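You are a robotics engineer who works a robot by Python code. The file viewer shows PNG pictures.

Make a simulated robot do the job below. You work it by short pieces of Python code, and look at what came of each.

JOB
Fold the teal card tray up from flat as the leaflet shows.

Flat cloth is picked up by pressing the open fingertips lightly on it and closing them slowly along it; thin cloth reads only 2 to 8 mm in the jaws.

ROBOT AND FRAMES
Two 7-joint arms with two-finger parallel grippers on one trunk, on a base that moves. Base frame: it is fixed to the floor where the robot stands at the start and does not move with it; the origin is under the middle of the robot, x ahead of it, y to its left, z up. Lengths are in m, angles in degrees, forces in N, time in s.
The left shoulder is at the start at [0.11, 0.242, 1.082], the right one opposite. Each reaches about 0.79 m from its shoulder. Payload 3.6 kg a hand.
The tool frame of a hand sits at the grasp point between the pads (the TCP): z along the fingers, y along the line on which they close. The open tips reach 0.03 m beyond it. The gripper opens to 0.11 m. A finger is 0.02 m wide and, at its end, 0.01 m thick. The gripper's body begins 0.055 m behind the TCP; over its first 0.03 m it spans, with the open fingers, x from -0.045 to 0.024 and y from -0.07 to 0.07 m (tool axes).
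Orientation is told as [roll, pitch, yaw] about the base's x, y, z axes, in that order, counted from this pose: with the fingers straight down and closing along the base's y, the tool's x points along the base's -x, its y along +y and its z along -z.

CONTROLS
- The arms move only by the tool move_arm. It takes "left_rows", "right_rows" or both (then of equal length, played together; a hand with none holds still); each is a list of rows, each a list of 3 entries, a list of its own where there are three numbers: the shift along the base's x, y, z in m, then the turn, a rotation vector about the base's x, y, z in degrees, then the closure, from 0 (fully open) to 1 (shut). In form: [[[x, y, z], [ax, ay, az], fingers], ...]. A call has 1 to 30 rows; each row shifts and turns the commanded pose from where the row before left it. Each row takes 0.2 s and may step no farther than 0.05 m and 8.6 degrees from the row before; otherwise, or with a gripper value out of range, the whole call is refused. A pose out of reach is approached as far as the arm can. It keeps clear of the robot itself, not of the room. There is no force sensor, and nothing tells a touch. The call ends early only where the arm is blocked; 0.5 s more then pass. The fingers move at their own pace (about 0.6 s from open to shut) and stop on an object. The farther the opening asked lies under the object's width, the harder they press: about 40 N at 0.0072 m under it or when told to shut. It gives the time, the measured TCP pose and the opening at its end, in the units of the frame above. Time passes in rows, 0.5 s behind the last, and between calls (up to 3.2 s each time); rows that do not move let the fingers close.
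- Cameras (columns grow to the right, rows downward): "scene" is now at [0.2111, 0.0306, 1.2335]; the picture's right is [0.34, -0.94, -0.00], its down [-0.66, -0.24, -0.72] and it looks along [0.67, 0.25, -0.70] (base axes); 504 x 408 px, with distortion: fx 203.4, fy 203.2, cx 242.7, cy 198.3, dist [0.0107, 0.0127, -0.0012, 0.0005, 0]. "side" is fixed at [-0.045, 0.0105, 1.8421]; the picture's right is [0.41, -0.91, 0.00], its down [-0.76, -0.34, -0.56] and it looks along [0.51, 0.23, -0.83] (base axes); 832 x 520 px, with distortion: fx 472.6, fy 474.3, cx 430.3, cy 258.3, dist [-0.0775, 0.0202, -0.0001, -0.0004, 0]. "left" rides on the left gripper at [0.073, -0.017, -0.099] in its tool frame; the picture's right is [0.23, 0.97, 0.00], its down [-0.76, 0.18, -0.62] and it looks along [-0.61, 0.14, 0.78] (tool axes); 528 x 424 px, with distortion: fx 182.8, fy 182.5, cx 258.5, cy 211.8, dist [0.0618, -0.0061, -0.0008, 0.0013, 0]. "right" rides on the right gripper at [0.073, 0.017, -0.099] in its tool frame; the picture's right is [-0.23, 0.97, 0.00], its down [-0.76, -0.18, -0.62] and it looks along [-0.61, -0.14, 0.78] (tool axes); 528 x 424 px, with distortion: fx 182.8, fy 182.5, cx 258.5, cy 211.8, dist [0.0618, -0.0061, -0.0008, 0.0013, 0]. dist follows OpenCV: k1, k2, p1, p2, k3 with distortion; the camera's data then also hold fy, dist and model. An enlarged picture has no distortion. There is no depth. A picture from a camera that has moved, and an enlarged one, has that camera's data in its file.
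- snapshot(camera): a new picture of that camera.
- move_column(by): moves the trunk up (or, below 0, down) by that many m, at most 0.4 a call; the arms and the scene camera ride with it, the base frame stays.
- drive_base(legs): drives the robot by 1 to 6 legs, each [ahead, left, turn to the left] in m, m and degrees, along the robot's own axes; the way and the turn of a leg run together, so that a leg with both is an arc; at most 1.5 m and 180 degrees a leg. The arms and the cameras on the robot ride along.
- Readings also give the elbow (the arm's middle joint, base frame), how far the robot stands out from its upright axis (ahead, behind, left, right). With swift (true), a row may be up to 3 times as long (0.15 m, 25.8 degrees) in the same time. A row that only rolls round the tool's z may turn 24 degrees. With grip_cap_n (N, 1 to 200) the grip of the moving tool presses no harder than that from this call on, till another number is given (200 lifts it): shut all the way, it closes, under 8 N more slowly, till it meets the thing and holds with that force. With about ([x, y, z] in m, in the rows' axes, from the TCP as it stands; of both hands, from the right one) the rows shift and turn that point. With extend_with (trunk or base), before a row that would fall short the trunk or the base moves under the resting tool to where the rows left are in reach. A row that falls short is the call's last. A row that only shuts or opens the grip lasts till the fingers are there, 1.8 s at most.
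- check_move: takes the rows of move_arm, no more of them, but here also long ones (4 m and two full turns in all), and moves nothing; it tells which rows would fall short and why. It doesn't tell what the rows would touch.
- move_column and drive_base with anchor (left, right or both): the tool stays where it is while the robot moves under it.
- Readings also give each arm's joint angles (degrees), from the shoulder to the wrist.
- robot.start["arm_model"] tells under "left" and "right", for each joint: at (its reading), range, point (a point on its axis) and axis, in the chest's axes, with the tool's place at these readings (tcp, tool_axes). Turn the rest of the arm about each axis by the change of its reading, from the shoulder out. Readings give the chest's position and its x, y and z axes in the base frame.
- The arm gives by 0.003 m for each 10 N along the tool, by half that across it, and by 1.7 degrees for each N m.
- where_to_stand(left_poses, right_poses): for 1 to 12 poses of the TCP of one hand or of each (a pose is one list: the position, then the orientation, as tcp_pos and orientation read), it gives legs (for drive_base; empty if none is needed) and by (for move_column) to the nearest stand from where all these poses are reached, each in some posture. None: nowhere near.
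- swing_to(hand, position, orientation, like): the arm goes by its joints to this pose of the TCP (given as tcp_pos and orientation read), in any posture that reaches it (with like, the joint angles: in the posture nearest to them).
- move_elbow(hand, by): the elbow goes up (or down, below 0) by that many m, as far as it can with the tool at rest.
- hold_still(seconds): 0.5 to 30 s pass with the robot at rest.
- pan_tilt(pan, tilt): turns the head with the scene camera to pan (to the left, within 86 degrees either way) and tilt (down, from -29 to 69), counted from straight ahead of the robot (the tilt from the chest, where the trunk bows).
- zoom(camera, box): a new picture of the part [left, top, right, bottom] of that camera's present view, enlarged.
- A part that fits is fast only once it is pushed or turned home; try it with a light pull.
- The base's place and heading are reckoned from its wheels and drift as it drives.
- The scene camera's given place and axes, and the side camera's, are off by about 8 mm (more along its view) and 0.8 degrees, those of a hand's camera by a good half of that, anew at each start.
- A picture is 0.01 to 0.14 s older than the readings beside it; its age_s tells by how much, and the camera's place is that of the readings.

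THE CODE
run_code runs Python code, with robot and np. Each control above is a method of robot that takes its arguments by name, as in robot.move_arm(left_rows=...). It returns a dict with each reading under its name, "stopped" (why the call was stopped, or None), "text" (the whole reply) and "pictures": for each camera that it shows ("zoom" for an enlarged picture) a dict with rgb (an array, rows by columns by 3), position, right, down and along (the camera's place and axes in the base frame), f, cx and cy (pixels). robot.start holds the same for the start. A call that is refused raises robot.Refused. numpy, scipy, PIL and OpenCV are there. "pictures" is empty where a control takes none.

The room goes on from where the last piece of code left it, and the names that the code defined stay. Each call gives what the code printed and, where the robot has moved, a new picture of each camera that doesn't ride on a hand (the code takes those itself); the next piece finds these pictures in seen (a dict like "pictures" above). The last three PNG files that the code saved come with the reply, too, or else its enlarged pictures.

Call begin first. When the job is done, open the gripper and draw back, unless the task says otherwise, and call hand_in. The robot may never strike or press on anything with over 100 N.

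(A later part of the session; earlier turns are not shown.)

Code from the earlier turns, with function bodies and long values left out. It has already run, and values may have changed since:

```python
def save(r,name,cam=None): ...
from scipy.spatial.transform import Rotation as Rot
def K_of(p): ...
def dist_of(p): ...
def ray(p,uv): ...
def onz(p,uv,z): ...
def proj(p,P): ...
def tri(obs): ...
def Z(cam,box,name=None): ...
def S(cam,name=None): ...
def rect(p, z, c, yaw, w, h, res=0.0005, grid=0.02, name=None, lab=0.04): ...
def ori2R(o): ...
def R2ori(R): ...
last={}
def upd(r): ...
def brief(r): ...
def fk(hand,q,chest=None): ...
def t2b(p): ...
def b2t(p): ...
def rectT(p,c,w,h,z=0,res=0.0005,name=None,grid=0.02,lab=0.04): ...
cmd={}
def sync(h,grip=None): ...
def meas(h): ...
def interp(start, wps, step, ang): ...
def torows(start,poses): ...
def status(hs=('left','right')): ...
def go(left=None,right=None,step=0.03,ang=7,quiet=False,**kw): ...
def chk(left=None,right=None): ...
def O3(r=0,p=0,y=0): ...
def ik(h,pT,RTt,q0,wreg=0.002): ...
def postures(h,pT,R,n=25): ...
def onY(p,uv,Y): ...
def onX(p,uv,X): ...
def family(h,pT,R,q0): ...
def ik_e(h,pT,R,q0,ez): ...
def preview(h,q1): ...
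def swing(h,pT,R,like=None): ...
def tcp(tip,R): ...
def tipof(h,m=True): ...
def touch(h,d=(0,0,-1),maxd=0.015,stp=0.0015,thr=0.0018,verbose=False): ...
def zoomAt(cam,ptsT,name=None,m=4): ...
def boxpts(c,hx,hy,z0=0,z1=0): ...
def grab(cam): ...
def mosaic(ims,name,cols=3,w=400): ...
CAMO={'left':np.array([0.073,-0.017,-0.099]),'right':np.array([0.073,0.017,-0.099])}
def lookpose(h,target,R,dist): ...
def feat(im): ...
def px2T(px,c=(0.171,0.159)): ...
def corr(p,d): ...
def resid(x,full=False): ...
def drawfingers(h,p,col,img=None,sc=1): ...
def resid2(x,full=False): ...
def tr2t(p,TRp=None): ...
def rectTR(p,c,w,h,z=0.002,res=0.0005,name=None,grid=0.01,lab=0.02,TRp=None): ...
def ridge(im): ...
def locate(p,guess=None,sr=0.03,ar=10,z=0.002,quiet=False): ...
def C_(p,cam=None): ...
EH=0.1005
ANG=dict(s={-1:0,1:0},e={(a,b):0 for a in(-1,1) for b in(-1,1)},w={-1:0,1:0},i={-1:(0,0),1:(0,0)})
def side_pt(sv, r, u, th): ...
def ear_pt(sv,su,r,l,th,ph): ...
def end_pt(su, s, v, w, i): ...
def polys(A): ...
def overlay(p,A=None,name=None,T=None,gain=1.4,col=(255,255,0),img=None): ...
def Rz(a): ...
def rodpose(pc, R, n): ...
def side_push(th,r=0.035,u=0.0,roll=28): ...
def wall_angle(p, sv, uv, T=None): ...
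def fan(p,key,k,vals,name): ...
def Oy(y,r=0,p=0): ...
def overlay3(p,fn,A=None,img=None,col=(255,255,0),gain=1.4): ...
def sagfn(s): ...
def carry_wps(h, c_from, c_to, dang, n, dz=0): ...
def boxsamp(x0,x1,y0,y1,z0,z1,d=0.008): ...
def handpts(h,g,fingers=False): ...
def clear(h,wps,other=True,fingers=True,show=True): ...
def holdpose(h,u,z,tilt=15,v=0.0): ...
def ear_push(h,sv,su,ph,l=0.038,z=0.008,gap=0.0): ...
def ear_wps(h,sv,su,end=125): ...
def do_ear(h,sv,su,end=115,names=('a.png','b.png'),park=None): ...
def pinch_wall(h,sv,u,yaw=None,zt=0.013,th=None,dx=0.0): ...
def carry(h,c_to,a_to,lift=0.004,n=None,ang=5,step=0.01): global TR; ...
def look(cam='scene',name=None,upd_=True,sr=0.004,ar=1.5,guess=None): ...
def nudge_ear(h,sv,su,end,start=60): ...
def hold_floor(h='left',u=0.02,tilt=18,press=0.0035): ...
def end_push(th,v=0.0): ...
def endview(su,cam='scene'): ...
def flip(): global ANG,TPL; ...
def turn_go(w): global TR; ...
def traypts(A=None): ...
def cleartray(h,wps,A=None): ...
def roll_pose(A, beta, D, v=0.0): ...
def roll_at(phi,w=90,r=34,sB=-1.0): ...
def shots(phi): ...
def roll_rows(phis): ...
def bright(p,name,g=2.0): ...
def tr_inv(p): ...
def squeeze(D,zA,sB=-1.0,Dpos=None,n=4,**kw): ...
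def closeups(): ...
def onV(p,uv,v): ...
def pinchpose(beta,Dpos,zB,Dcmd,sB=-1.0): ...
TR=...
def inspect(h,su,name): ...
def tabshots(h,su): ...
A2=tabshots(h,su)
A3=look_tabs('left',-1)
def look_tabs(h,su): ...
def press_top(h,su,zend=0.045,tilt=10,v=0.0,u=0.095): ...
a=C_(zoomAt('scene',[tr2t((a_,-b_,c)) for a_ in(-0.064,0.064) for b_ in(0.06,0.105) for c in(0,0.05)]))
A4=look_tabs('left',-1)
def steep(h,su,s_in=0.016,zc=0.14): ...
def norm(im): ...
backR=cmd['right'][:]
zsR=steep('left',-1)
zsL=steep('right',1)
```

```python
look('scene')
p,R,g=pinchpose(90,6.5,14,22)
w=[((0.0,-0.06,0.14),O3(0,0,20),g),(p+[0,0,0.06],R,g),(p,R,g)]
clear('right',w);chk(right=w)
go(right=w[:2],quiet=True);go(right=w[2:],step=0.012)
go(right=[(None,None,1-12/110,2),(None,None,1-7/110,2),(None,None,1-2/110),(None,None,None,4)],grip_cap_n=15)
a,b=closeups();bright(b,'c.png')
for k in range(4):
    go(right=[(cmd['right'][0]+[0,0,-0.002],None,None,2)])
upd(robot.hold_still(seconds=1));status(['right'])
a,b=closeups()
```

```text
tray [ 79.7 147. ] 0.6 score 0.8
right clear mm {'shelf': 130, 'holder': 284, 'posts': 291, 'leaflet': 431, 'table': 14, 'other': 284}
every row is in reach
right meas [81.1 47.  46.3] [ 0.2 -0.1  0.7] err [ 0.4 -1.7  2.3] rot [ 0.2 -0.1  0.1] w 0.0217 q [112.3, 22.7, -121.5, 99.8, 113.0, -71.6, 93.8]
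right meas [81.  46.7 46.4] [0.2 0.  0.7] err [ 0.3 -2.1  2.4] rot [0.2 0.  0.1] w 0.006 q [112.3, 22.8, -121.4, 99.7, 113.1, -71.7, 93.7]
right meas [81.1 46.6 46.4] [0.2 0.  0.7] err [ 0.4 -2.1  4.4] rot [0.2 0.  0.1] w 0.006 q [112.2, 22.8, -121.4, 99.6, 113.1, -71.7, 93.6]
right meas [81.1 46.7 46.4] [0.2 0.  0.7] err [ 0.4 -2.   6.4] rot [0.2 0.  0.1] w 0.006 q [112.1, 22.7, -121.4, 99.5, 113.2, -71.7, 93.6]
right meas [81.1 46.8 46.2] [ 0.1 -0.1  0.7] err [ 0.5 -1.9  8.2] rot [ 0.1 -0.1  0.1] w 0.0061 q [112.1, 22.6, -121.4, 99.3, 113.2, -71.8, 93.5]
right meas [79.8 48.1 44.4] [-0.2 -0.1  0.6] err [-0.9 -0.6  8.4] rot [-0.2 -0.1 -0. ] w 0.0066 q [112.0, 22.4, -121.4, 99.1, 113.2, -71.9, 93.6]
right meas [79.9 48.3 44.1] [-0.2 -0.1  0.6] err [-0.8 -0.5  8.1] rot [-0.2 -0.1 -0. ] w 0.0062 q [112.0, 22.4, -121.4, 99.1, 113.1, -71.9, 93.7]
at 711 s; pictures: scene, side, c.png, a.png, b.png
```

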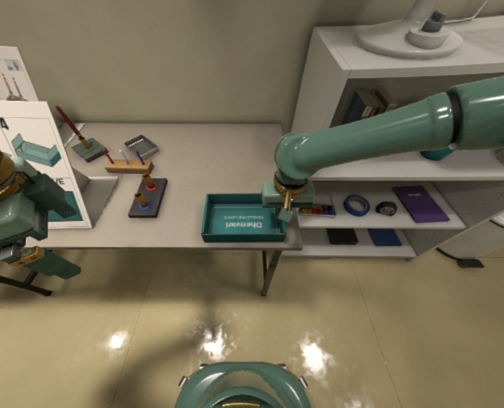

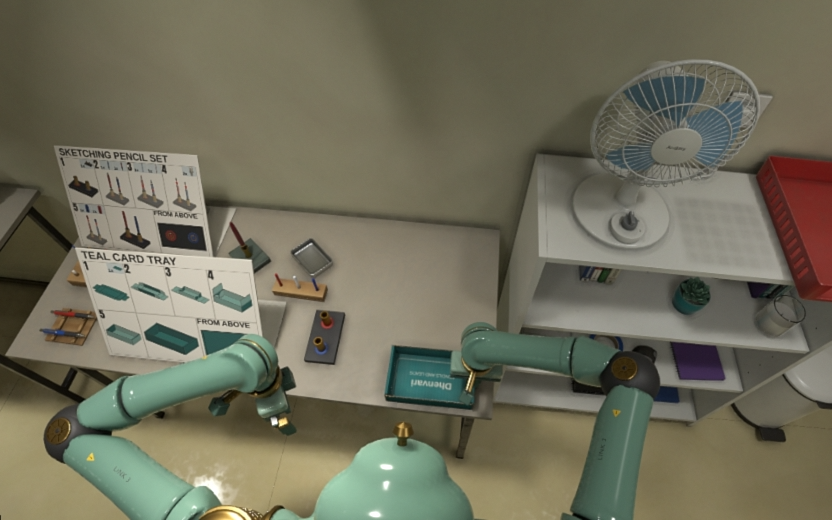

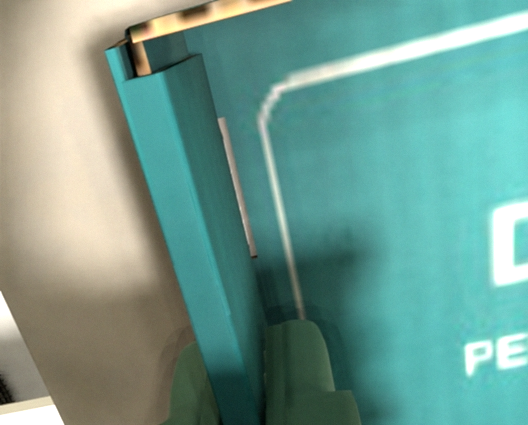

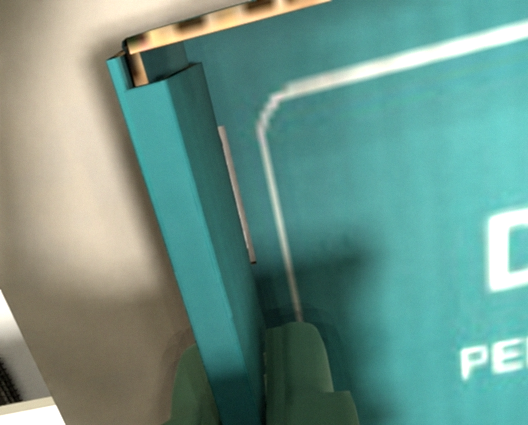

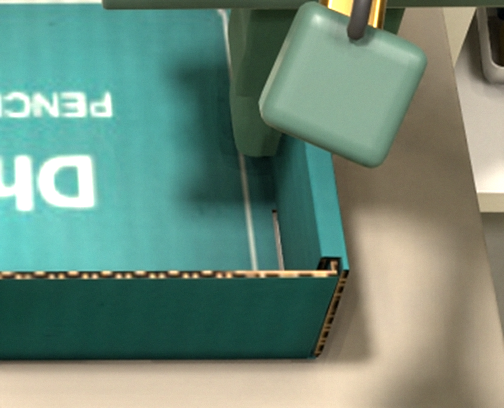

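```python
go(right=[(cmd['right'][0]+[0,0,-0.002],None,None,3)])
upd(robot.hold_still(seconds=1));status(['right'])
go(right=[(None,None,1-5.5/110),(None,None,None,4)])
go(right=[(None,None,1-9/110),(None,None,None,4)])
go(right=[(None,None,1-13/110),(None,None,None,3),(None,None,1-24/110),(None,None,None,3)])
upd(robot.hold_still(seconds=2))
a,b=closeups()
go(right=[(cmd['right'][0]+[0,0,0.075],None,None),tuple(backR)],step=0.015,quiet=True)
look('scene')
go(left=[((0.03,0.33,0.16),O3(0,0,-70),0)],quiet=True)
A5=look_tabs('left',-1)
mosaic(A4+A5,'c.png',cols=2,w=528)
```

```text
right meas [79.9 48.2 43.9] [-0.1 -0.2  0.6] err [-0.8 -0.5  9.9] rot [-0.1 -0.2 -0. ] w 0.0062 q [111.9, 22.5, -121.4, 99.2, 112.9, -71.7, 93.7]
right meas [79.9 48.2 43.9] [-0.  -0.1  0.6] err [-0.8 -0.5  9.9] rot [ 0.  -0.1  0. ] w 0.0062 q [111.9, 22.6, -121.4, 99.2, 112.9, -71.7, 93.7]
right meas [80.6 47.8 38.3] [ 0.1 -0.1  0.6] err [-0.1 -0.9  4.3] rot [ 0.1 -0.1  0. ] w 0.0063 q [111.2, 22.4, -121.6, 99.1, 111.9, -71.0, 93.8]
right meas [80.5 47.2 37.2] [0.  0.  0.6] err [-0.1 -1.5  3.2] rot [0. 0. 0.] w 0.0096 q [111.1, 22.4, -121.7, 99.1, 111.8, -71.0, 93.8]
right meas [80.4 47.4 37.3] [0.1 0.  0.6] err [-0.3 -1.3  3.3] rot [0.1 0.  0. ] w 0.0237 q [111.1, 22.4, -121.7, 99.1, 111.9, -71.0, 93.8]
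tray [ 79.9 146.3] 0.4 score 0.83
left clear mm {'shelf': 135, 'holder': 119, 'posts': 79, 'leaflet': 140, 'table': 56, 'other': 244}
at 732 s; pictures: scene, side, a.png, b.png, c.png
```

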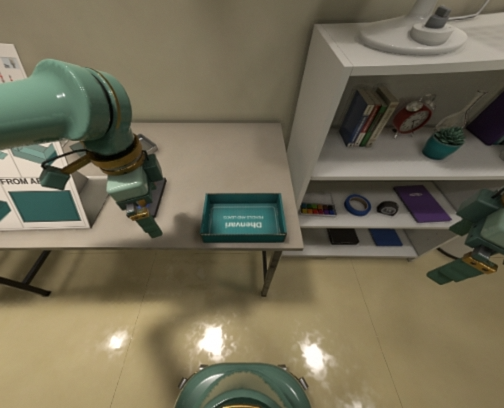

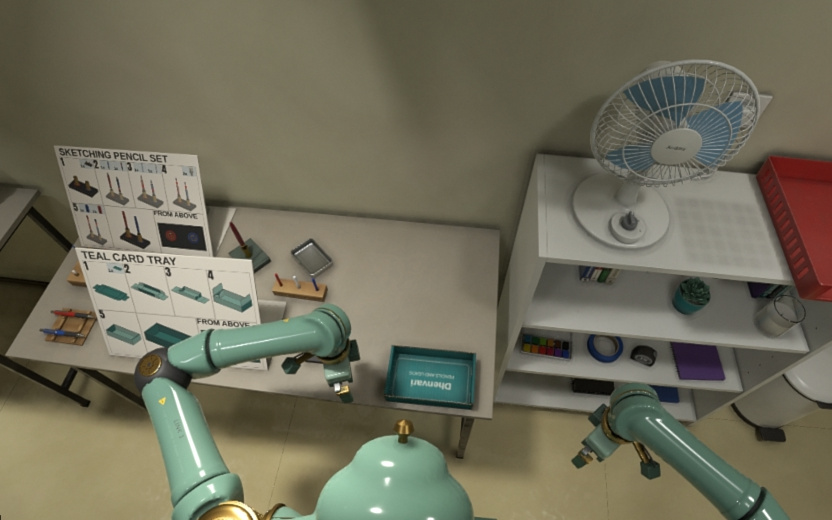

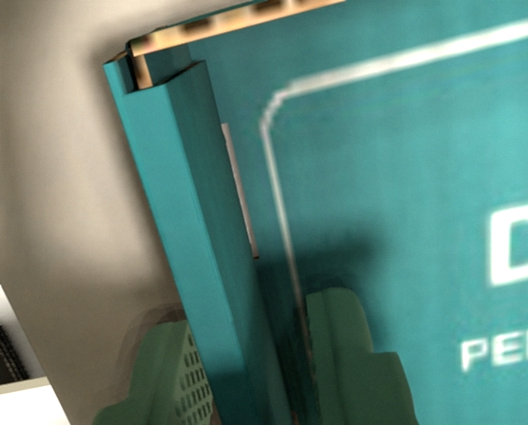

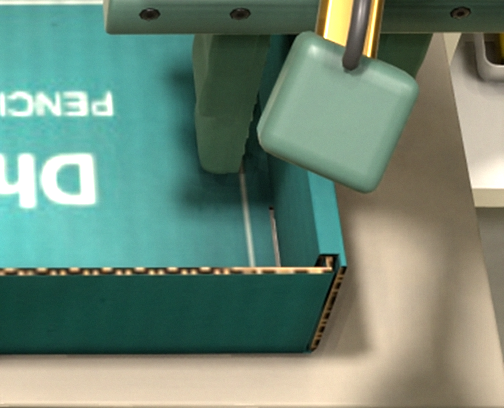

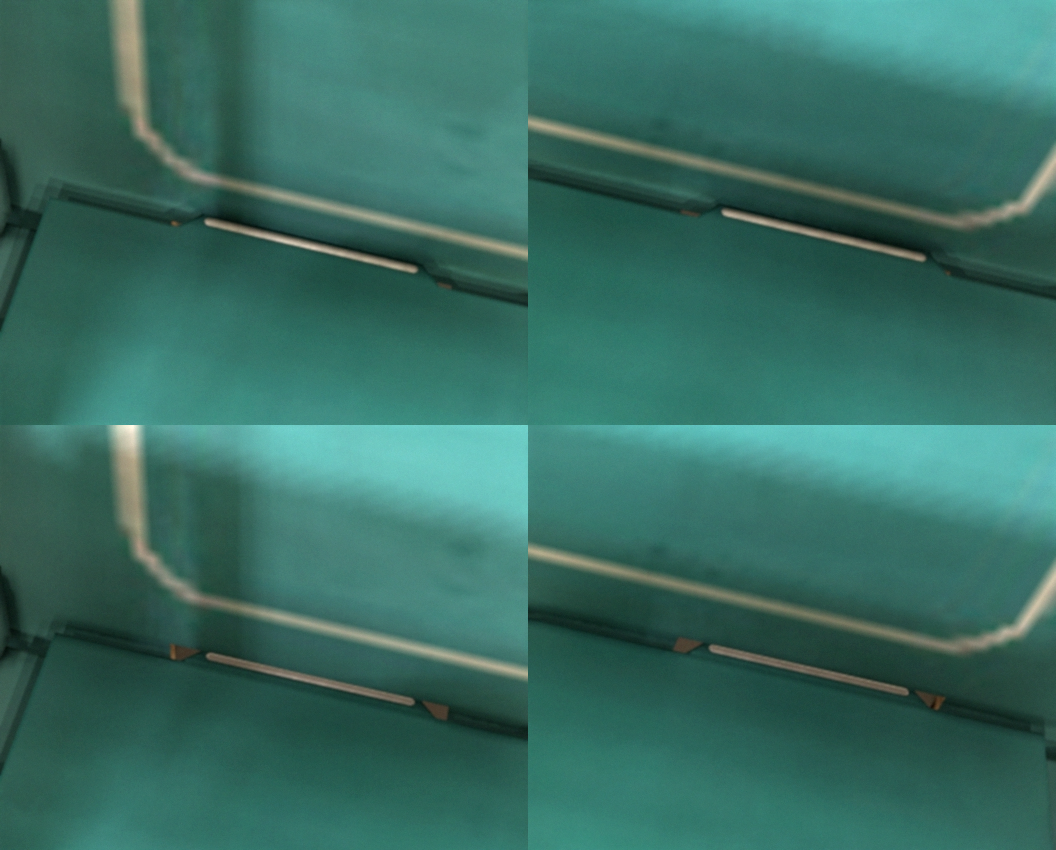

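```python
def closeupsL():
    b=C_(zoomAt('left',[tr2t((a,b,c)) for a in(-0.064,-0.02) for b in(0.07,0.105) for c in(0,0.05)]));bright(b,'a.png')
    a=C_(zoomAt('scene',[tr2t((a,b,c)) for a in(-0.064,-0.0) for b in(0.06,0.105) for c in(0,0.05)]));bright(a,'b.png')
    return a,b
look('scene')
R=Rz(TR['a'])@O3(); p=tcp(tr2t((0,EH-0.0022,0.017)),R); g=1-22/110
w=[(p+[0,0,0.08],R,g),(p,R,g)]
clear('left',w);chk(left=w)
go(left=w[:1],quiet=True);go(left=w[1:],step=0.012)
a,b=closeupsL();bright(b,'c.png')
go(left=[(None,None,1-12/110,2),(None,None,1-7/110,2),(None,None,1-2/110),(None,None,None,4)],grip_cap_n=15)
for k in range(5):
    go(left=[(cmd['left'][0]+[0,0,-0.002],None,None,2)])
upd(robot.hold_still(seconds=1));status(['left'])
a,b=closeupsL()
```

```text
tray [ 80.  146.2] 0.4 score 0.83
left clear mm {'shelf': 257, 'holder': 115, 'posts': 69, 'leaflet': 149, 'table': 17, 'other': 338}
every row is in reach
left meas [ 78.7 244.2  47.7] [0.2 0.1 0.4] err [-0.6 -0.3  0.7] rot [ 0.2  0.1 -0. ] w 0.022 q [96.4, 26.7, -98.5, 99.5, 109.4, -95.2, 102.8]
left meas [ 79.5 243.3  47.9] [ 0.2 -0.1  0.3] err [ 0.2 -1.2  0.9] rot [ 0.2 -0.1 -0.1] w 0.006 q [96.5, 26.6, -98.5, 99.5, 109.2, -95.2, 103.0]
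left meas [ 79.6 243.3  47.9] [ 0.2 -0.1  0.3] err [ 0.3 -1.2  2.9] rot [ 0.2 -0.1 -0.1] w 0.006 q [96.4, 26.6, -98.5, 99.3, 109.2, -95.2, 102.9]
left meas [ 79.6 243.2  47.9] [ 0.3 -0.1  0.3] err [ 0.3 -1.4  4.9] rot [ 0.3 -0.1 -0.1] w 0.006 q [96.4, 26.5, -98.5, 99.2, 109.3, -95.2, 102.8]
left meas [ 79.7 243.   47.6] [ 0.3 -0.1  0.3] err [ 0.4 -1.6  6.6] rot [ 0.3 -0.1 -0.1] w 0.006 q [96.4, 26.4, -98.5, 99.1, 109.2, -95.2, 102.8]
left meas [ 79.7 242.9  47.6] [ 0.3 -0.2  0.4] err [ 0.3 -1.7  8.6] rot [ 0.3 -0.2  0. ] w 0.0059 q [96.3, 26.3, -98.5, 98.9, 109.2, -95.2, 102.7]
left meas [ 79.8 242.3  48.3] [ 0.3 -0.5  0.4] err [ 0.5 -2.2 11.3] rot [ 0.3 -0.5  0. ] w 0.006 q [96.2, 26.4, -98.6, 99.1, 108.8, -95.0, 102.8]
left meas [ 80.  242.6  48.3] [ 0.4 -0.4  0.3] err [ 0.7 -2.  11.3] rot [ 0.4 -0.4 -0.1] w 0.0059 q [96.2, 26.3, -98.6, 99.0, 108.7, -95.0, 102.8]
at 743 s; pictures: scene, side, c.png, a.png, b.png
```

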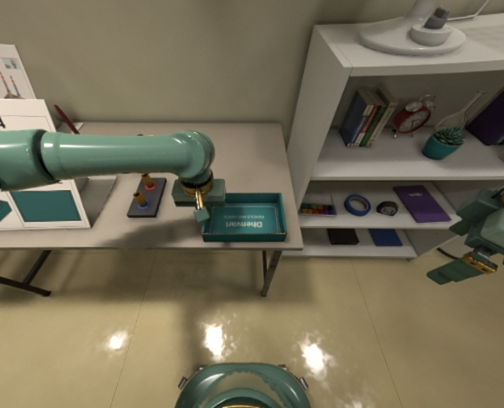

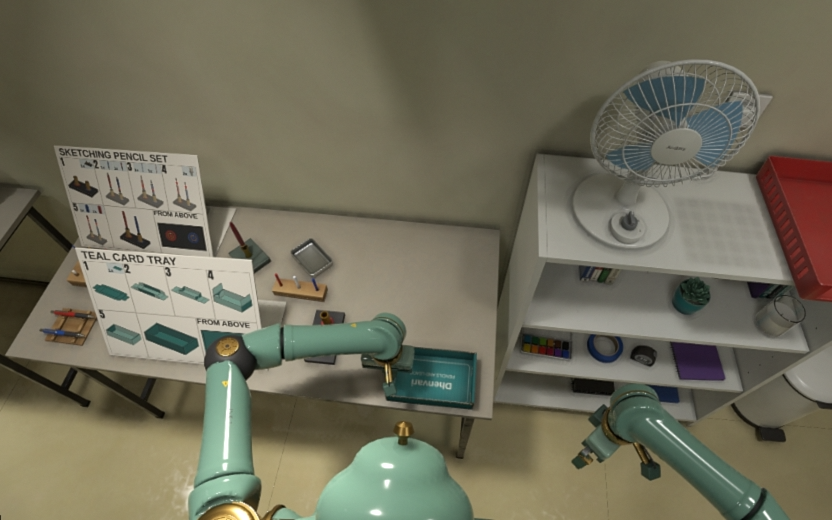

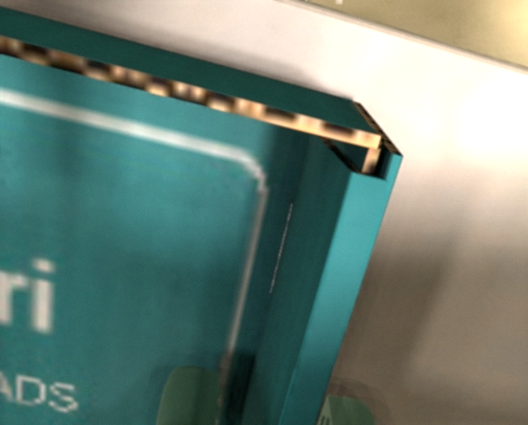

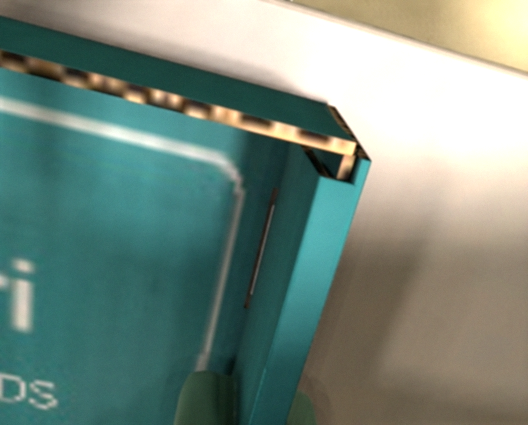

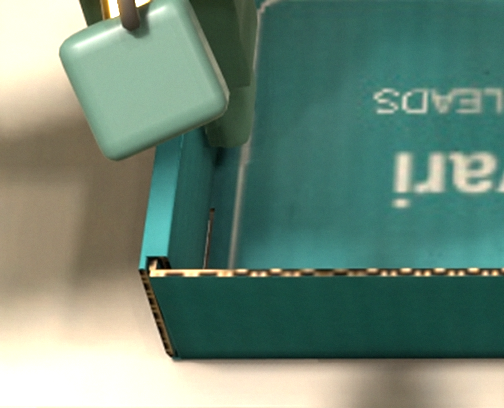

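```python
go(left=[(None,None,1-5.5/110),(None,None,None,4)])
go(left=[(None,None,1-9/110),(None,None,None,4)])
go(left=[(None,None,1-13/110),(None,None,None,3),(None,None,1-24/110),(None,None,None,3)])
upd(robot.hold_still(seconds=2))
a,b=closeupsL()
go(left=[(cmd['left'][0]+[0,0,0.085],None,None),((-0.03,0.40,0.19),O3(0,0,-60),0)],step=0.015,quiet=True)
look('scene')
go(right=[((0.0,-0.10,0.15),O3(0,0,60),0)],quiet=True)
B5=look_tabs('right',1)
mosaic(B5,'c.png',cols=2,w=528)
```

```text
left meas [ 81.3 242.4  39.6] [ 0.1 -0.2  0.3] err [ 2.  -2.1  2.6] rot [ 0.1 -0.2 -0.1] w 0.0065 q [95.4, 26.4, -98.6, 98.7, 108.0, -94.4, 102.1]
left meas [ 81.5 243.1  37.9] [ 0.  -0.1  0.3] err [ 2.2 -1.4  0.9] rot [ 0.  -0.1 -0.1] w 0.0086 q [95.0, 26.4, -98.6, 98.5, 107.6, -94.1, 101.8]
left meas [ 81.8 242.7  37.6] [0.1 0.  0.3] err [ 2.5 -1.8  0.6] rot [ 0.1  0.  -0.1] w 0.0238 q [95.0, 26.3, -98.6, 98.4, 107.7, -94.1, 101.8]
tray [ 81.1 145.1] 0.2 score 0.82
right clear mm {'shelf': 137, 'holder': 163, 'posts': 175, 'leaflet': 315, 'table': 56, 'other': 174}
at 763 s; pictures: scene, side, a.png, b.png, c.png
```

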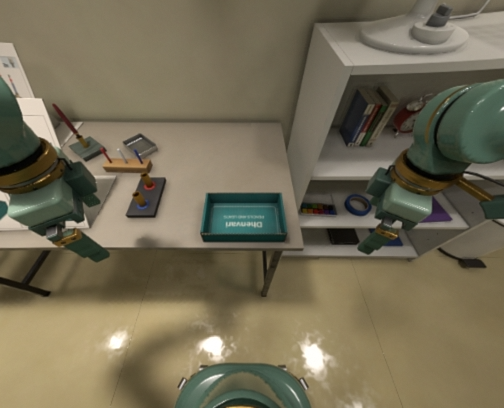

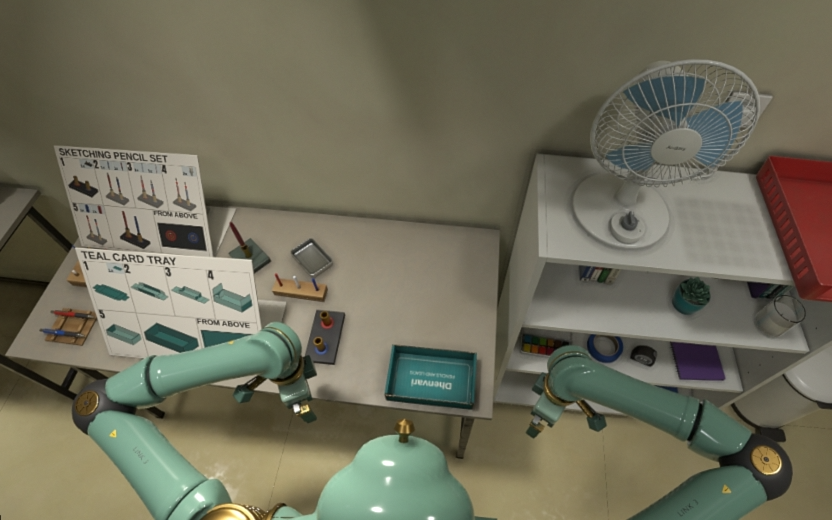

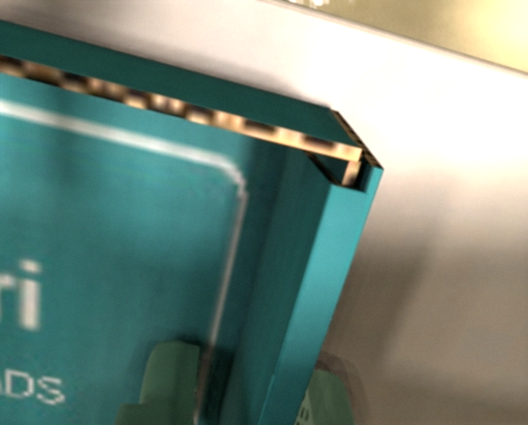

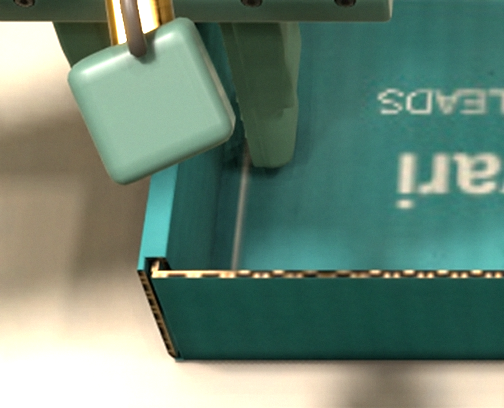

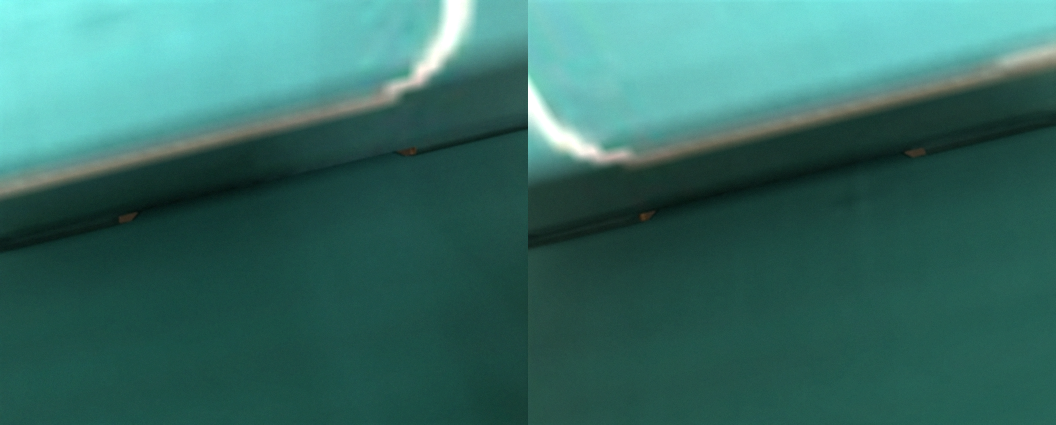

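```python
go(right=[((-0.05,-0.16,0.14),O3(0,0,45),0)],quiet=True)
go(left=[((0.03,0.28,0.15),O3(0,0,-80),0.7)],quiet=True)
zz=look('scene');overlay(zz,name='b.png')
ANG['s']={-1:89,1:89}
pinch_wall('left',-1,0.0,dx=-0.0015)
w=carry_wps('left',TR['c'],(0.082,0.15),-176-TR['a'],12)
w=[(cmd['left'][0]+[0,0,0.025],None,None)]+[(p+[0,0,0.025],R,g) for p,R,g in w]+[w[-1]]
clear('left',w)
r=robot.check_move(left_rows=torows(cmd['left'],interp(cmd['left'],w,10,170)));print(r['text'])
if 'every row is in reach' in r['text'] and turn_go(w):
    TR={'c':np.array([0.084,0.15]),'a':4}
    upd(robot.hold_still(seconds=1))
    zz=look('scene',sr=0.008,ar=3);bright(zz,'a.png',1.6)
```

```text
tray [ 81.1 145. ] 0.2 score 0.83
left clear mm {'shelf': 223, 'holder': 158, 'posts': 147, 'leaflet': 188, 'table': 13, 'other': 205}
left meas [ 17.5 144.1  43.4] [  0.1   0.  -89.7] err [-1.  -0.8  0.4] rot [ 0.  -0.1  0.1] w 0.0014 q [86.9, 12.5, -90.3, 101.3, 106.9, -108.5, 33.7]
left clear mm {'shelf': 107, 'holder': 152, 'posts': 134, 'leaflet': 258, 'table': 13, 'other': 206}
every row is in reach
left meas [145.  152.1  69.3] [ 0.1 -0.2 94.2] err [ 0.5 -2.2  1.3] rot [0.2 0.1 0.2] w 0.0013 q [76.1, 1.2, -59.7, 70.6, 100.6, -132.4, -161.2]
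left meas [144.5 152.5  45. ] [ 0.1 -0.5 94.3] err [ 0.  -1.9  1.5] rot [0.5 0.1 0.3] w 0.0013 q [73.5, 0.8, -59.7, 68.8, 95.3, -128.5, -165.2]
left meas [ 70.3 258.4 171.6] [  0.1  -0.3 -90. ] err [ 0.3 -1.6  1.6] rot [-0.3 -0.1  0. ] w 0.0717 q [113.3, 31.3, -96.9, 106.7, 128.4, -102.8, 16.4]
tray [ 84.1 146.7] 4.2 score 0.83
at 794 s; pictures: scene, side, b.png, a.png
```

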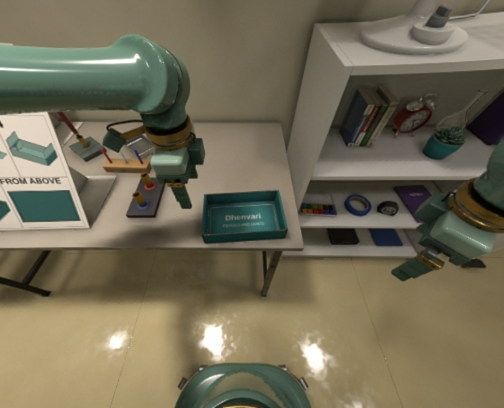

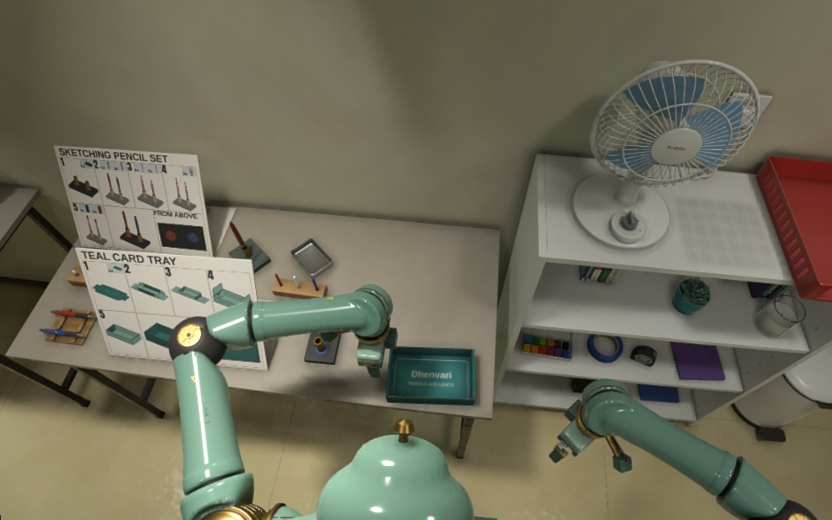

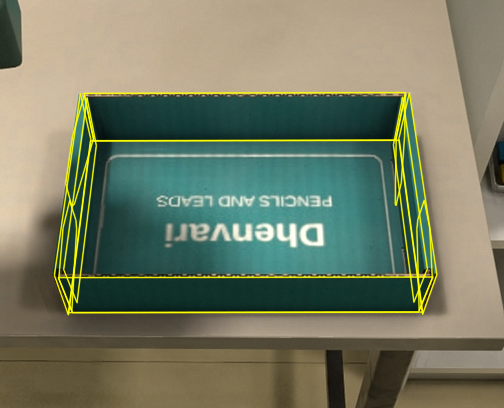

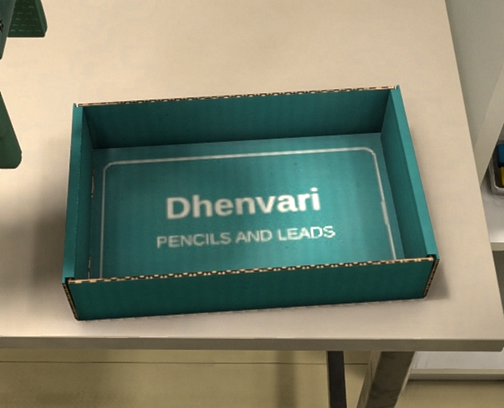

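```python
go(left=[((-0.03,0.40,0.19),O3(0,0,-60),0)],quiet=True)
go(right=[((0.0,-0.10,0.15),O3(0,0,60),0)],quiet=True)
h='right';su=1
Rl=Rz(TR['a'])@O3(0,-30,90); p=lookpose(h,tr2t((0,su*0.095,0.0)),Rl,0.2); back=cmd[h][:]
clear(h,[(p,Rl,0)]); go(right=[(p,Rl,0)],quiet=True); upd(robot.hold_still(seconds=1.5))
o=tabshots(h,su)
z=C_(zoomAt(h,[tr2t((a,su*b,c)) for a in(-0.066,0.066) for b in(0.085,0.105) for c in(0,0.05)]))
mosaic(o+[norm(z['rgb'])],'a.png',cols=3,w=528)
# from above, over the end
Rl=Rz(TR['a'])@O3(0,0,90); p=tr2t((0,0.098,0.19))-Rl@CAMO[h]
clear(h,[(p,Rl,0.5)]); go(right=[(p+[0,0,0.02],Rl,0.5),(p,Rl,0.5)],quiet=True); upd(robot.hold_still(seconds=1.5))
cs=[norm(zoomAt(h,[tr2t((v+a,su*b,c)) for a in(-0.012,0.012) for b in(0.088,0.106) for c in(0.03,0.05)])['rgb']) for v in(-0.056,0.056)]
z=zoomAt(h,[tr2t((a,su*b,c)) for a in(-0.066,0.066) for b in(0.085,0.105) for c in(0,0.05)])
mosaic(cs+[norm(z['rgb'])],'b.png',cols=3,w=528)
go(right=[(p+[0,0,0.03],Rl,0.5),tuple(back)],quiet=True)
```

```text
right clear mm {'shelf': 137, 'holder': 160, 'posts': 171, 'leaflet': 311, 'table': 58, 'other': 174}
right clear mm {'shelf': 181, 'holder': 75, 'posts': 78, 'leaflet': 182, 'table': 58, 'other': 42}
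at 807 s; pictures: scene, side, a.png, b.png
```

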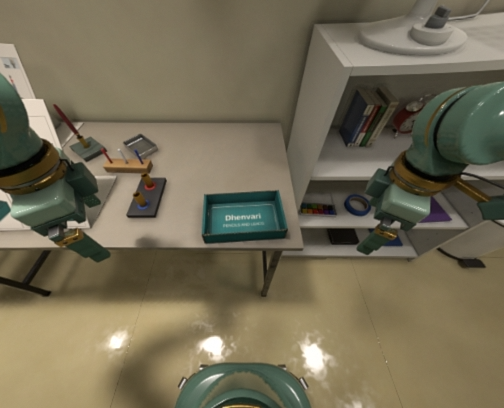

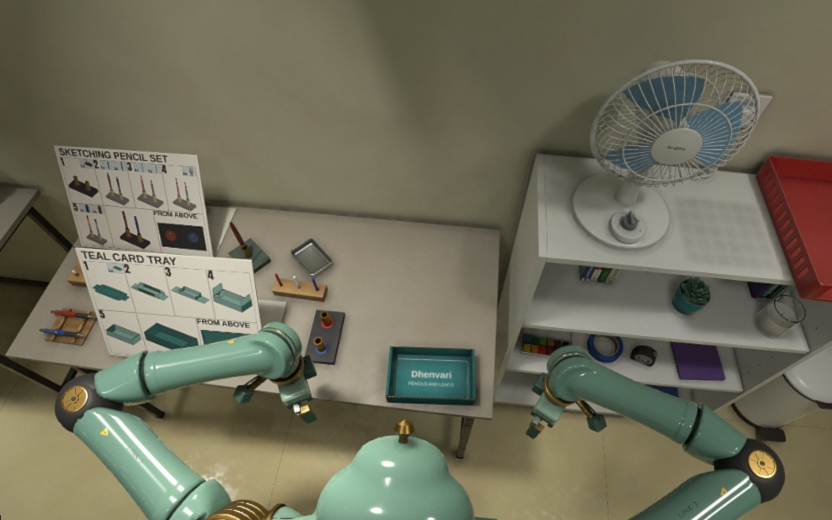

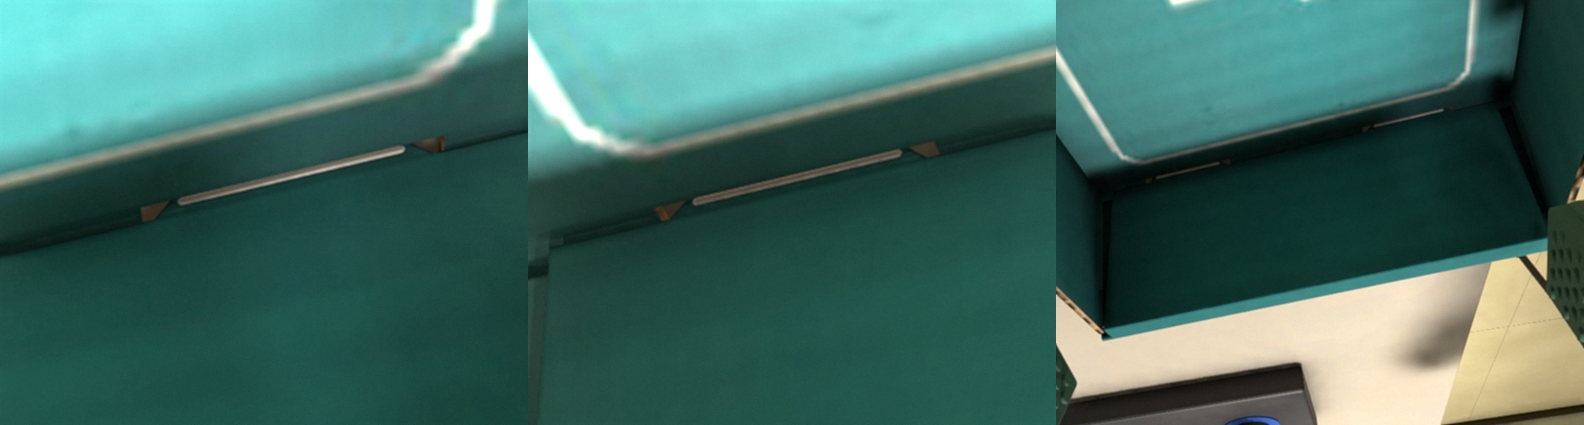

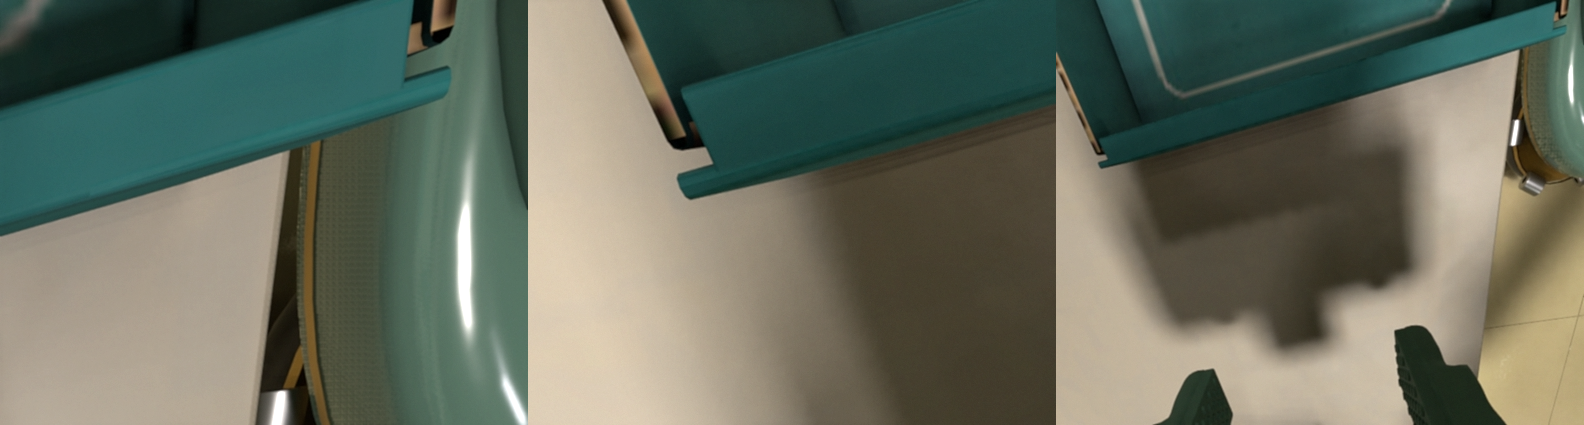

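```python
look('scene')
p,R,g=pinchpose(90,6.5,17,22,sB=-0.5)
w=[((0.02,-0.06,0.14),O3(0,0,20),g),(p+[0,0,0.06],R,g),(p,R,g)]
clear('right',w)
go(right=w[:2],quiet=True);go(right=w[2:],step=0.012)
go(right=[(None,None,1-12/110,2),(None,None,1-7/110,2),(None,None,1-2/110),(None,None,None,4)],grip_cap_n=12)
a,b=closeups();bright(a,'c.png')
for k in range(6):
    go(right=[(cmd['right'][0]+[0,0,-0.002],None,None,2)])
    if meas('right')[0][2]-cmd['right'][0][2]>0.011: break
upd(robot.hold_still(seconds=1));status(['right'])
a,b=closeups()
```

```text
tray [ 84.1 147. ] 4.2 score 0.8
right clear mm {'shelf': 122, 'holder': 283, 'posts': 289, 'leaflet': 429, 'table': 17, 'other': 247}
right meas [92.1 46.5 47.3] [ 0.1 -0.2  4.3] err [ 0.8 -3.   0.3] rot [ 0.1 -0.2  0.1] w 0.0409 q [105.5, 25.9, -110.5, 97.9, 111.6, -82.7, 92.2]
right meas [91.8 46.5 47.1] [0.2 0.1 4.4] err [ 0.5 -3.   0.1] rot [0.2 0.1 0.2] w 0.0061 q [105.4, 25.9, -110.4, 97.7, 112.0, -82.9, 92.0]
right meas [91.6 46.6 47.1] [0.2 0.1 4.4] err [ 0.3 -2.9  2.1] rot [0.2 0.1 0.2] w 0.0061 q [105.4, 25.8, -110.4, 97.7, 112.0, -82.9, 92.0]
right meas [91.6 46.6 47.1] [0.2 0.1 4.4] err [ 0.3 -2.9  4.1] rot [0.2 0.1 0.2] w 0.0061 q [105.3, 25.8, -110.4, 97.5, 112.0, -82.9, 91.9]
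right meas [90.9 46.3 46.1] [0.2 0.1 4.4] err [-0.4 -3.2  5.1] rot [0.2 0.1 0.2] w 0.0061 q [105.3, 25.8, -110.4, 97.6, 112.0, -83.0, 92.0]
right meas [90.9 46.4 46. ] [0.2 0.1 4.4] err [-0.4 -3.1  7. ] rot [0.2 0.1 0.2] w 0.0062 q [105.3, 25.7, -110.4, 97.5, 112.0, -82.9, 92.0]
right meas [90.9 46.8 45.6] [-0.1 -0.1  4.3] err [-0.3 -2.7  8.6] rot [-0.1 -0.1  0.1] w 0.0062 q [105.3, 25.5, -110.5, 97.4, 111.8, -83.0, 92.2]
right meas [91.4 48.  41. ] [-0.2 -0.4  4.3] err [ 0.2 -1.5  6. ] rot [-0.2 -0.4  0.1] w 0.0062 q [104.8, 25.4, -110.6, 97.3, 111.0, -82.5, 92.2]
right meas [91.4 48.  41. ] [-0.1 -0.4  4.3] err [ 0.2 -1.5  6. ] rot [-0.1 -0.4  0.1] w 0.0062 q [104.8, 25.4, -110.6, 97.3, 110.9, -82.4, 92.2]
at 821 s; pictures: scene, side, c.png, a.png, b.png
```

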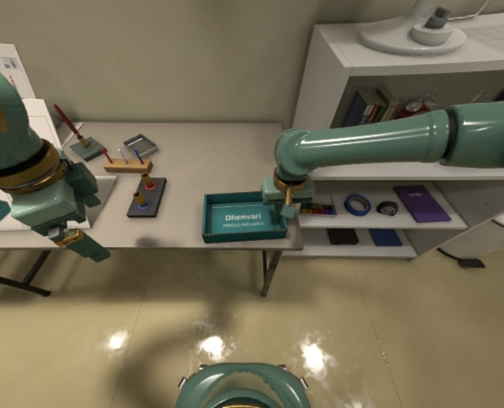

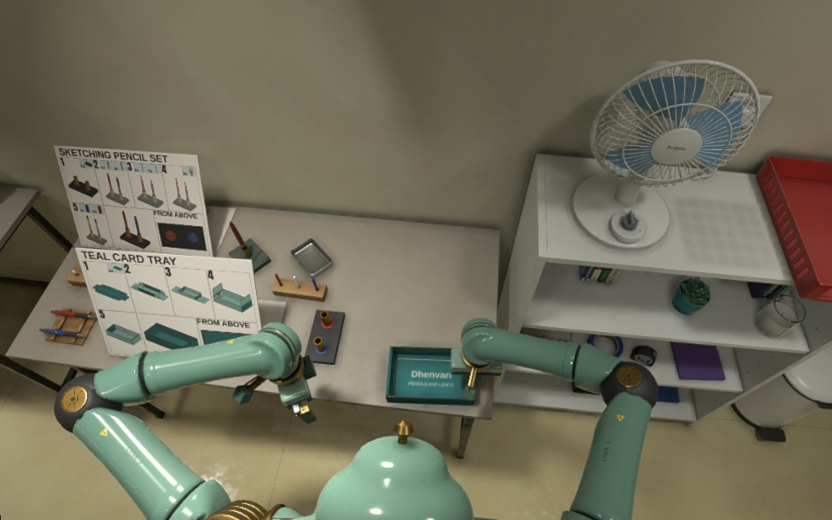

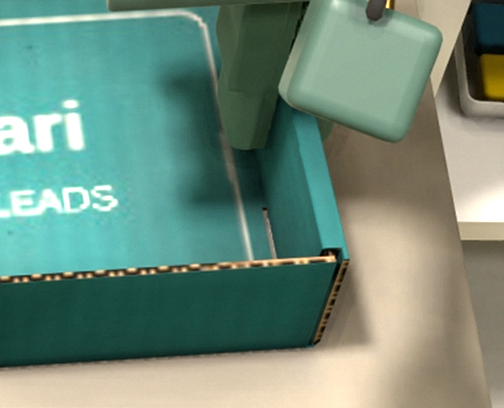

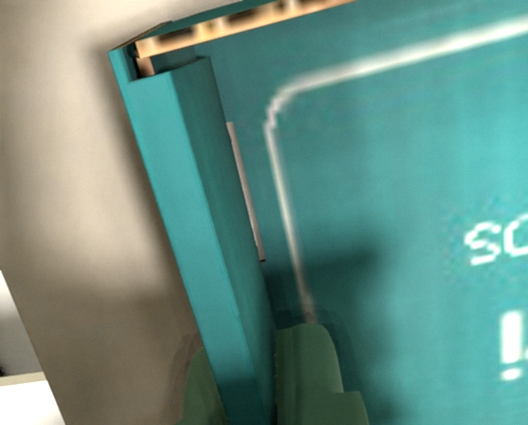

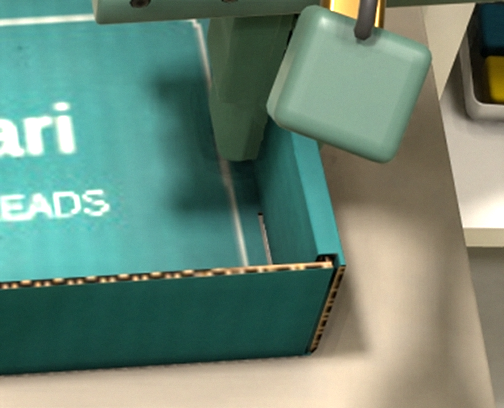

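```python
go(right=[(None,None,1-5.5/110),(None,None,None,4)])
go(right=[(None,None,1-9/110),(None,None,None,4)])
go(right=[(None,None,1-13/110),(None,None,None,3),(None,None,1-24/110),(None,None,None,3)])
upd(robot.hold_still(seconds=2))
a,b=closeups()
go(right=[(cmd['right'][0]+[0,0,0.075],None,None),((-0.06,-0.18,0.16),O3(0,0,45),0)],step=0.015,quiet=True)
look('scene')
go(left=[((0.03,0.33,0.16),O3(0,0,-70),0)],quiet=True)
A6=look_tabs('left',-1)
mosaic(A5+A6,'c.png',cols=2,w=528)
```

```text
right meas [91.9 47.3 38.9] [ 0.  -0.4  4.3] err [ 0.7 -2.2  3.9] rot [ 0.  -0.4  0.1] w 0.0064 q [104.4, 25.5, -110.7, 97.4, 110.2, -82.0, 92.3]
right meas [91.8 47.8 35.9] [ 0.1 -0.1  4.2] err [ 0.5 -1.7  0.9] rot [ 0.1 -0.1  0. ] w 0.0106 q [104.1, 25.5, -110.7, 97.1, 110.2, -81.9, 92.0]
right meas [91.7 48.  35.9] [0.1 0.1 4.2] err [ 0.5 -1.5  0.9] rot [ 0.1  0.1 -0. ] w 0.0241 q [104.0, 25.4, -110.7, 96.9, 110.4, -82.0, 91.9]
tray [ 83.9 147.1] 4.2 score 0.81
left clear mm {'shelf': 133, 'holder': 119, 'posts': 79, 'leaflet': 140, 'table': 56, 'other': 231}
at 840 s; pictures: scene, side, a.png, b.png, c.png
```

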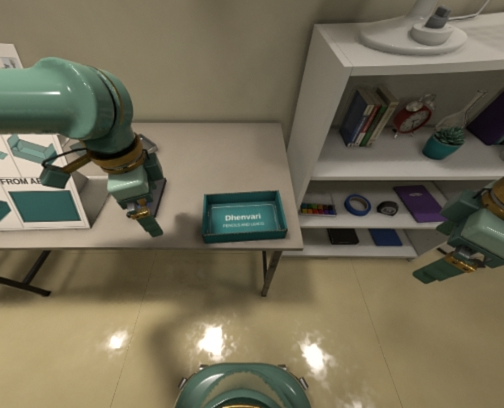

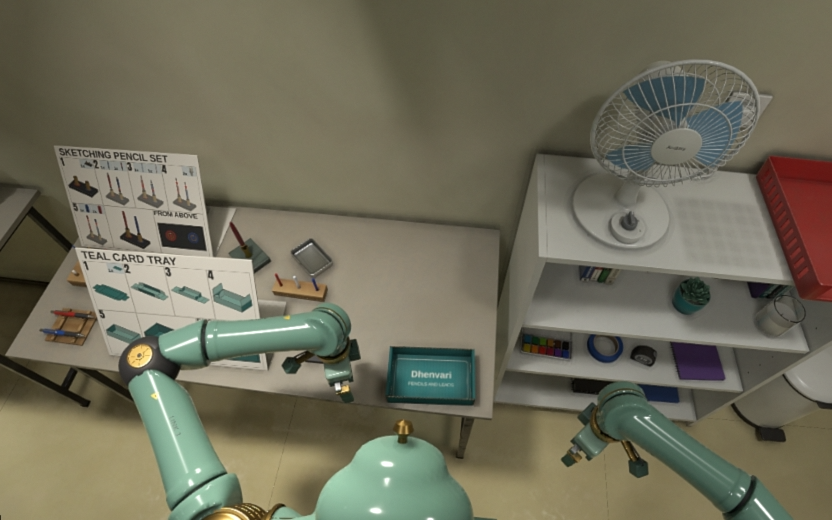

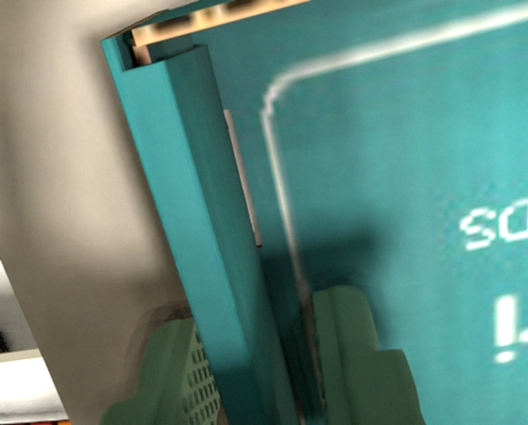

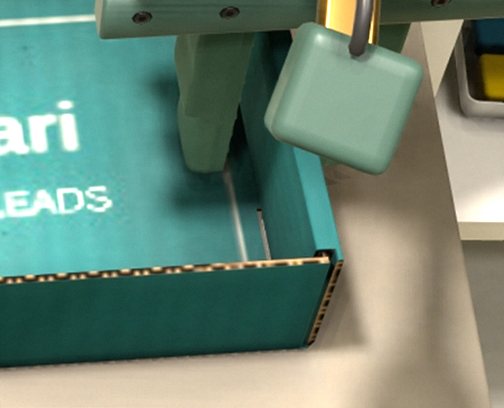

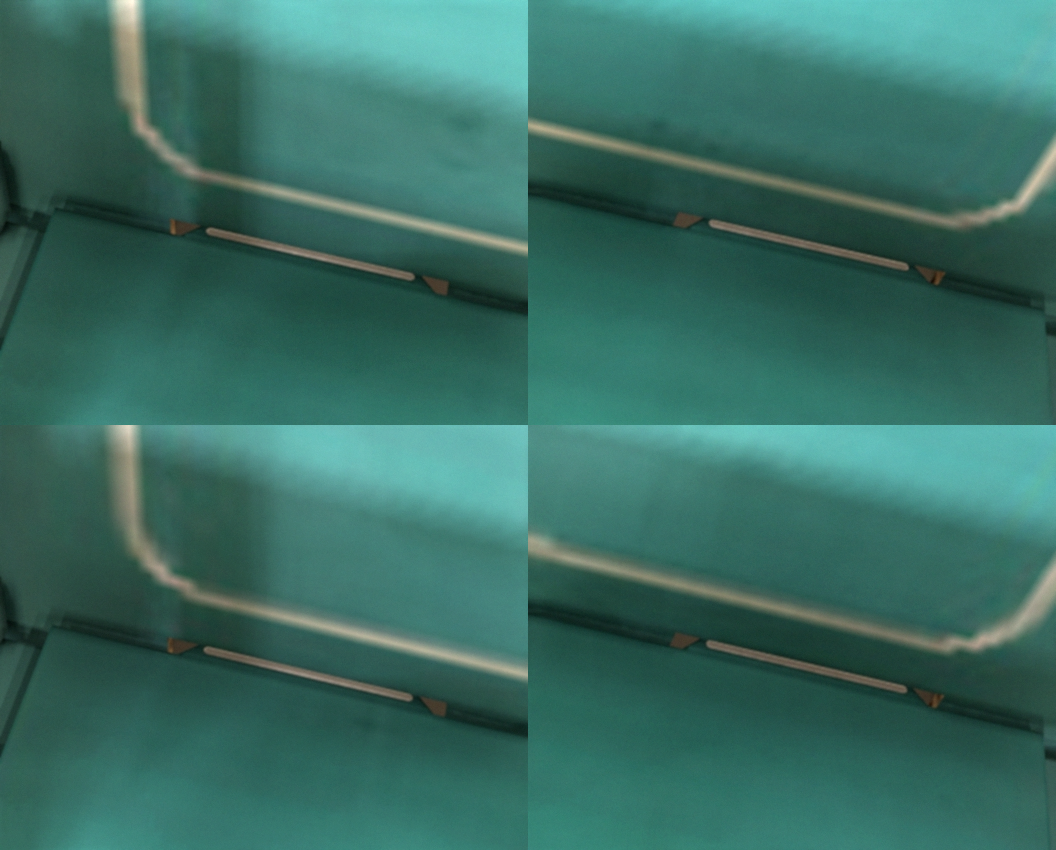

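```python
go(right=[((-0.10,-0.20,0.16),O3(0,0,45),0)],quiet=True)
look('scene')
pinch_wall('left',-1,0.0,dx=-0.0015)
go(left=[(cmd['left'][0]+[0,0,0.025],None,None)],step=0.008)
print('elbows',b2t(last['left_elbow']),b2t(last['right_elbow']))
pm0=meas('left')[0].copy(); c0={h:(cmd[h][0]-meas(h)[0]) for h in cmd}
r=upd(robot.drive_base(legs=[[0.13,0,0]])); print(r['stopped'],r['robot x, y, heading'])
upd(robot.hold_still(seconds=1.5))
sync('left');sync('right')
d=meas('left')[0]-pm0; print(d)
TR={'c':TR['c']+d[:2],'a':TR['a']}
w=carry_wps('left',TR['c'],(0.364,0.199),-8.7-TR['a'],4)
w=w+[(w[-1][0]+[0,0,-0.025],w[-1][1],1)]
clear('left',w);chk(left=w);print('elbows',b2t(last['left_elbow']),b2t(last['right_elbow']))
```

```text
STOPPED None ['right hand out of reach, approached as far as the arm can: row 2 (row 2: joint 4 at its end (1 is at the shoulder); short by 0.006 m and 0.0 degrees)']
right meas [ -93.4 -199.7  158.5] [ 0.  -0.3 45.2] err [ 6.6  0.3 -1.5] rot [ 0.2 -0.2  0.2] w 0.1096 q [121.5, 93.4, -104.4, 144.0, 128.1, -112.2, 42.7]
tray [ 83.9 146.9] 4.2 score 0.82
left clear mm {'shelf': 222, 'holder': 123, 'posts': 83, 'leaflet': 146, 'table': 13, 'other': 253}
left meas [ 21.8 141.7  43.7] [  0.4   0.  -85.9] err [ 0.3 -0.7  0.7] rot [ 0.  -0.4 -0.1] w 0.0012 q [98.8, 10.5, -103.5, 99.9, 108.5, -91.6, 32.2]
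left meas [ 20.9 142.7  68.6] [  0.3  -0.  -85.8] err [-0.5  0.3  0.6] rot [ 0.  -0.3  0. ] w 0.0012 q [102.0, 10.9, -102.4, 101.7, 112.4, -93.2, 33.3]
elbows [-0.0084  0.4226  0.3208] [-0.2957 -0.4061  0.3383]
None [-0.0451, 0.0484, 18.3]
[ 0.1317 -0.0006 -0.0012]
left clear mm {'shelf': 152, 'holder': 138, 'posts': 128, 'leaflet': 233, 'table': 12, 'other': 264}
every row is in reach
elbows [0.1285 0.4249 0.3239] [-0.163  -0.4042  0.3396]
at 852 s; pictures: scene, side, 974_zoom.png
```

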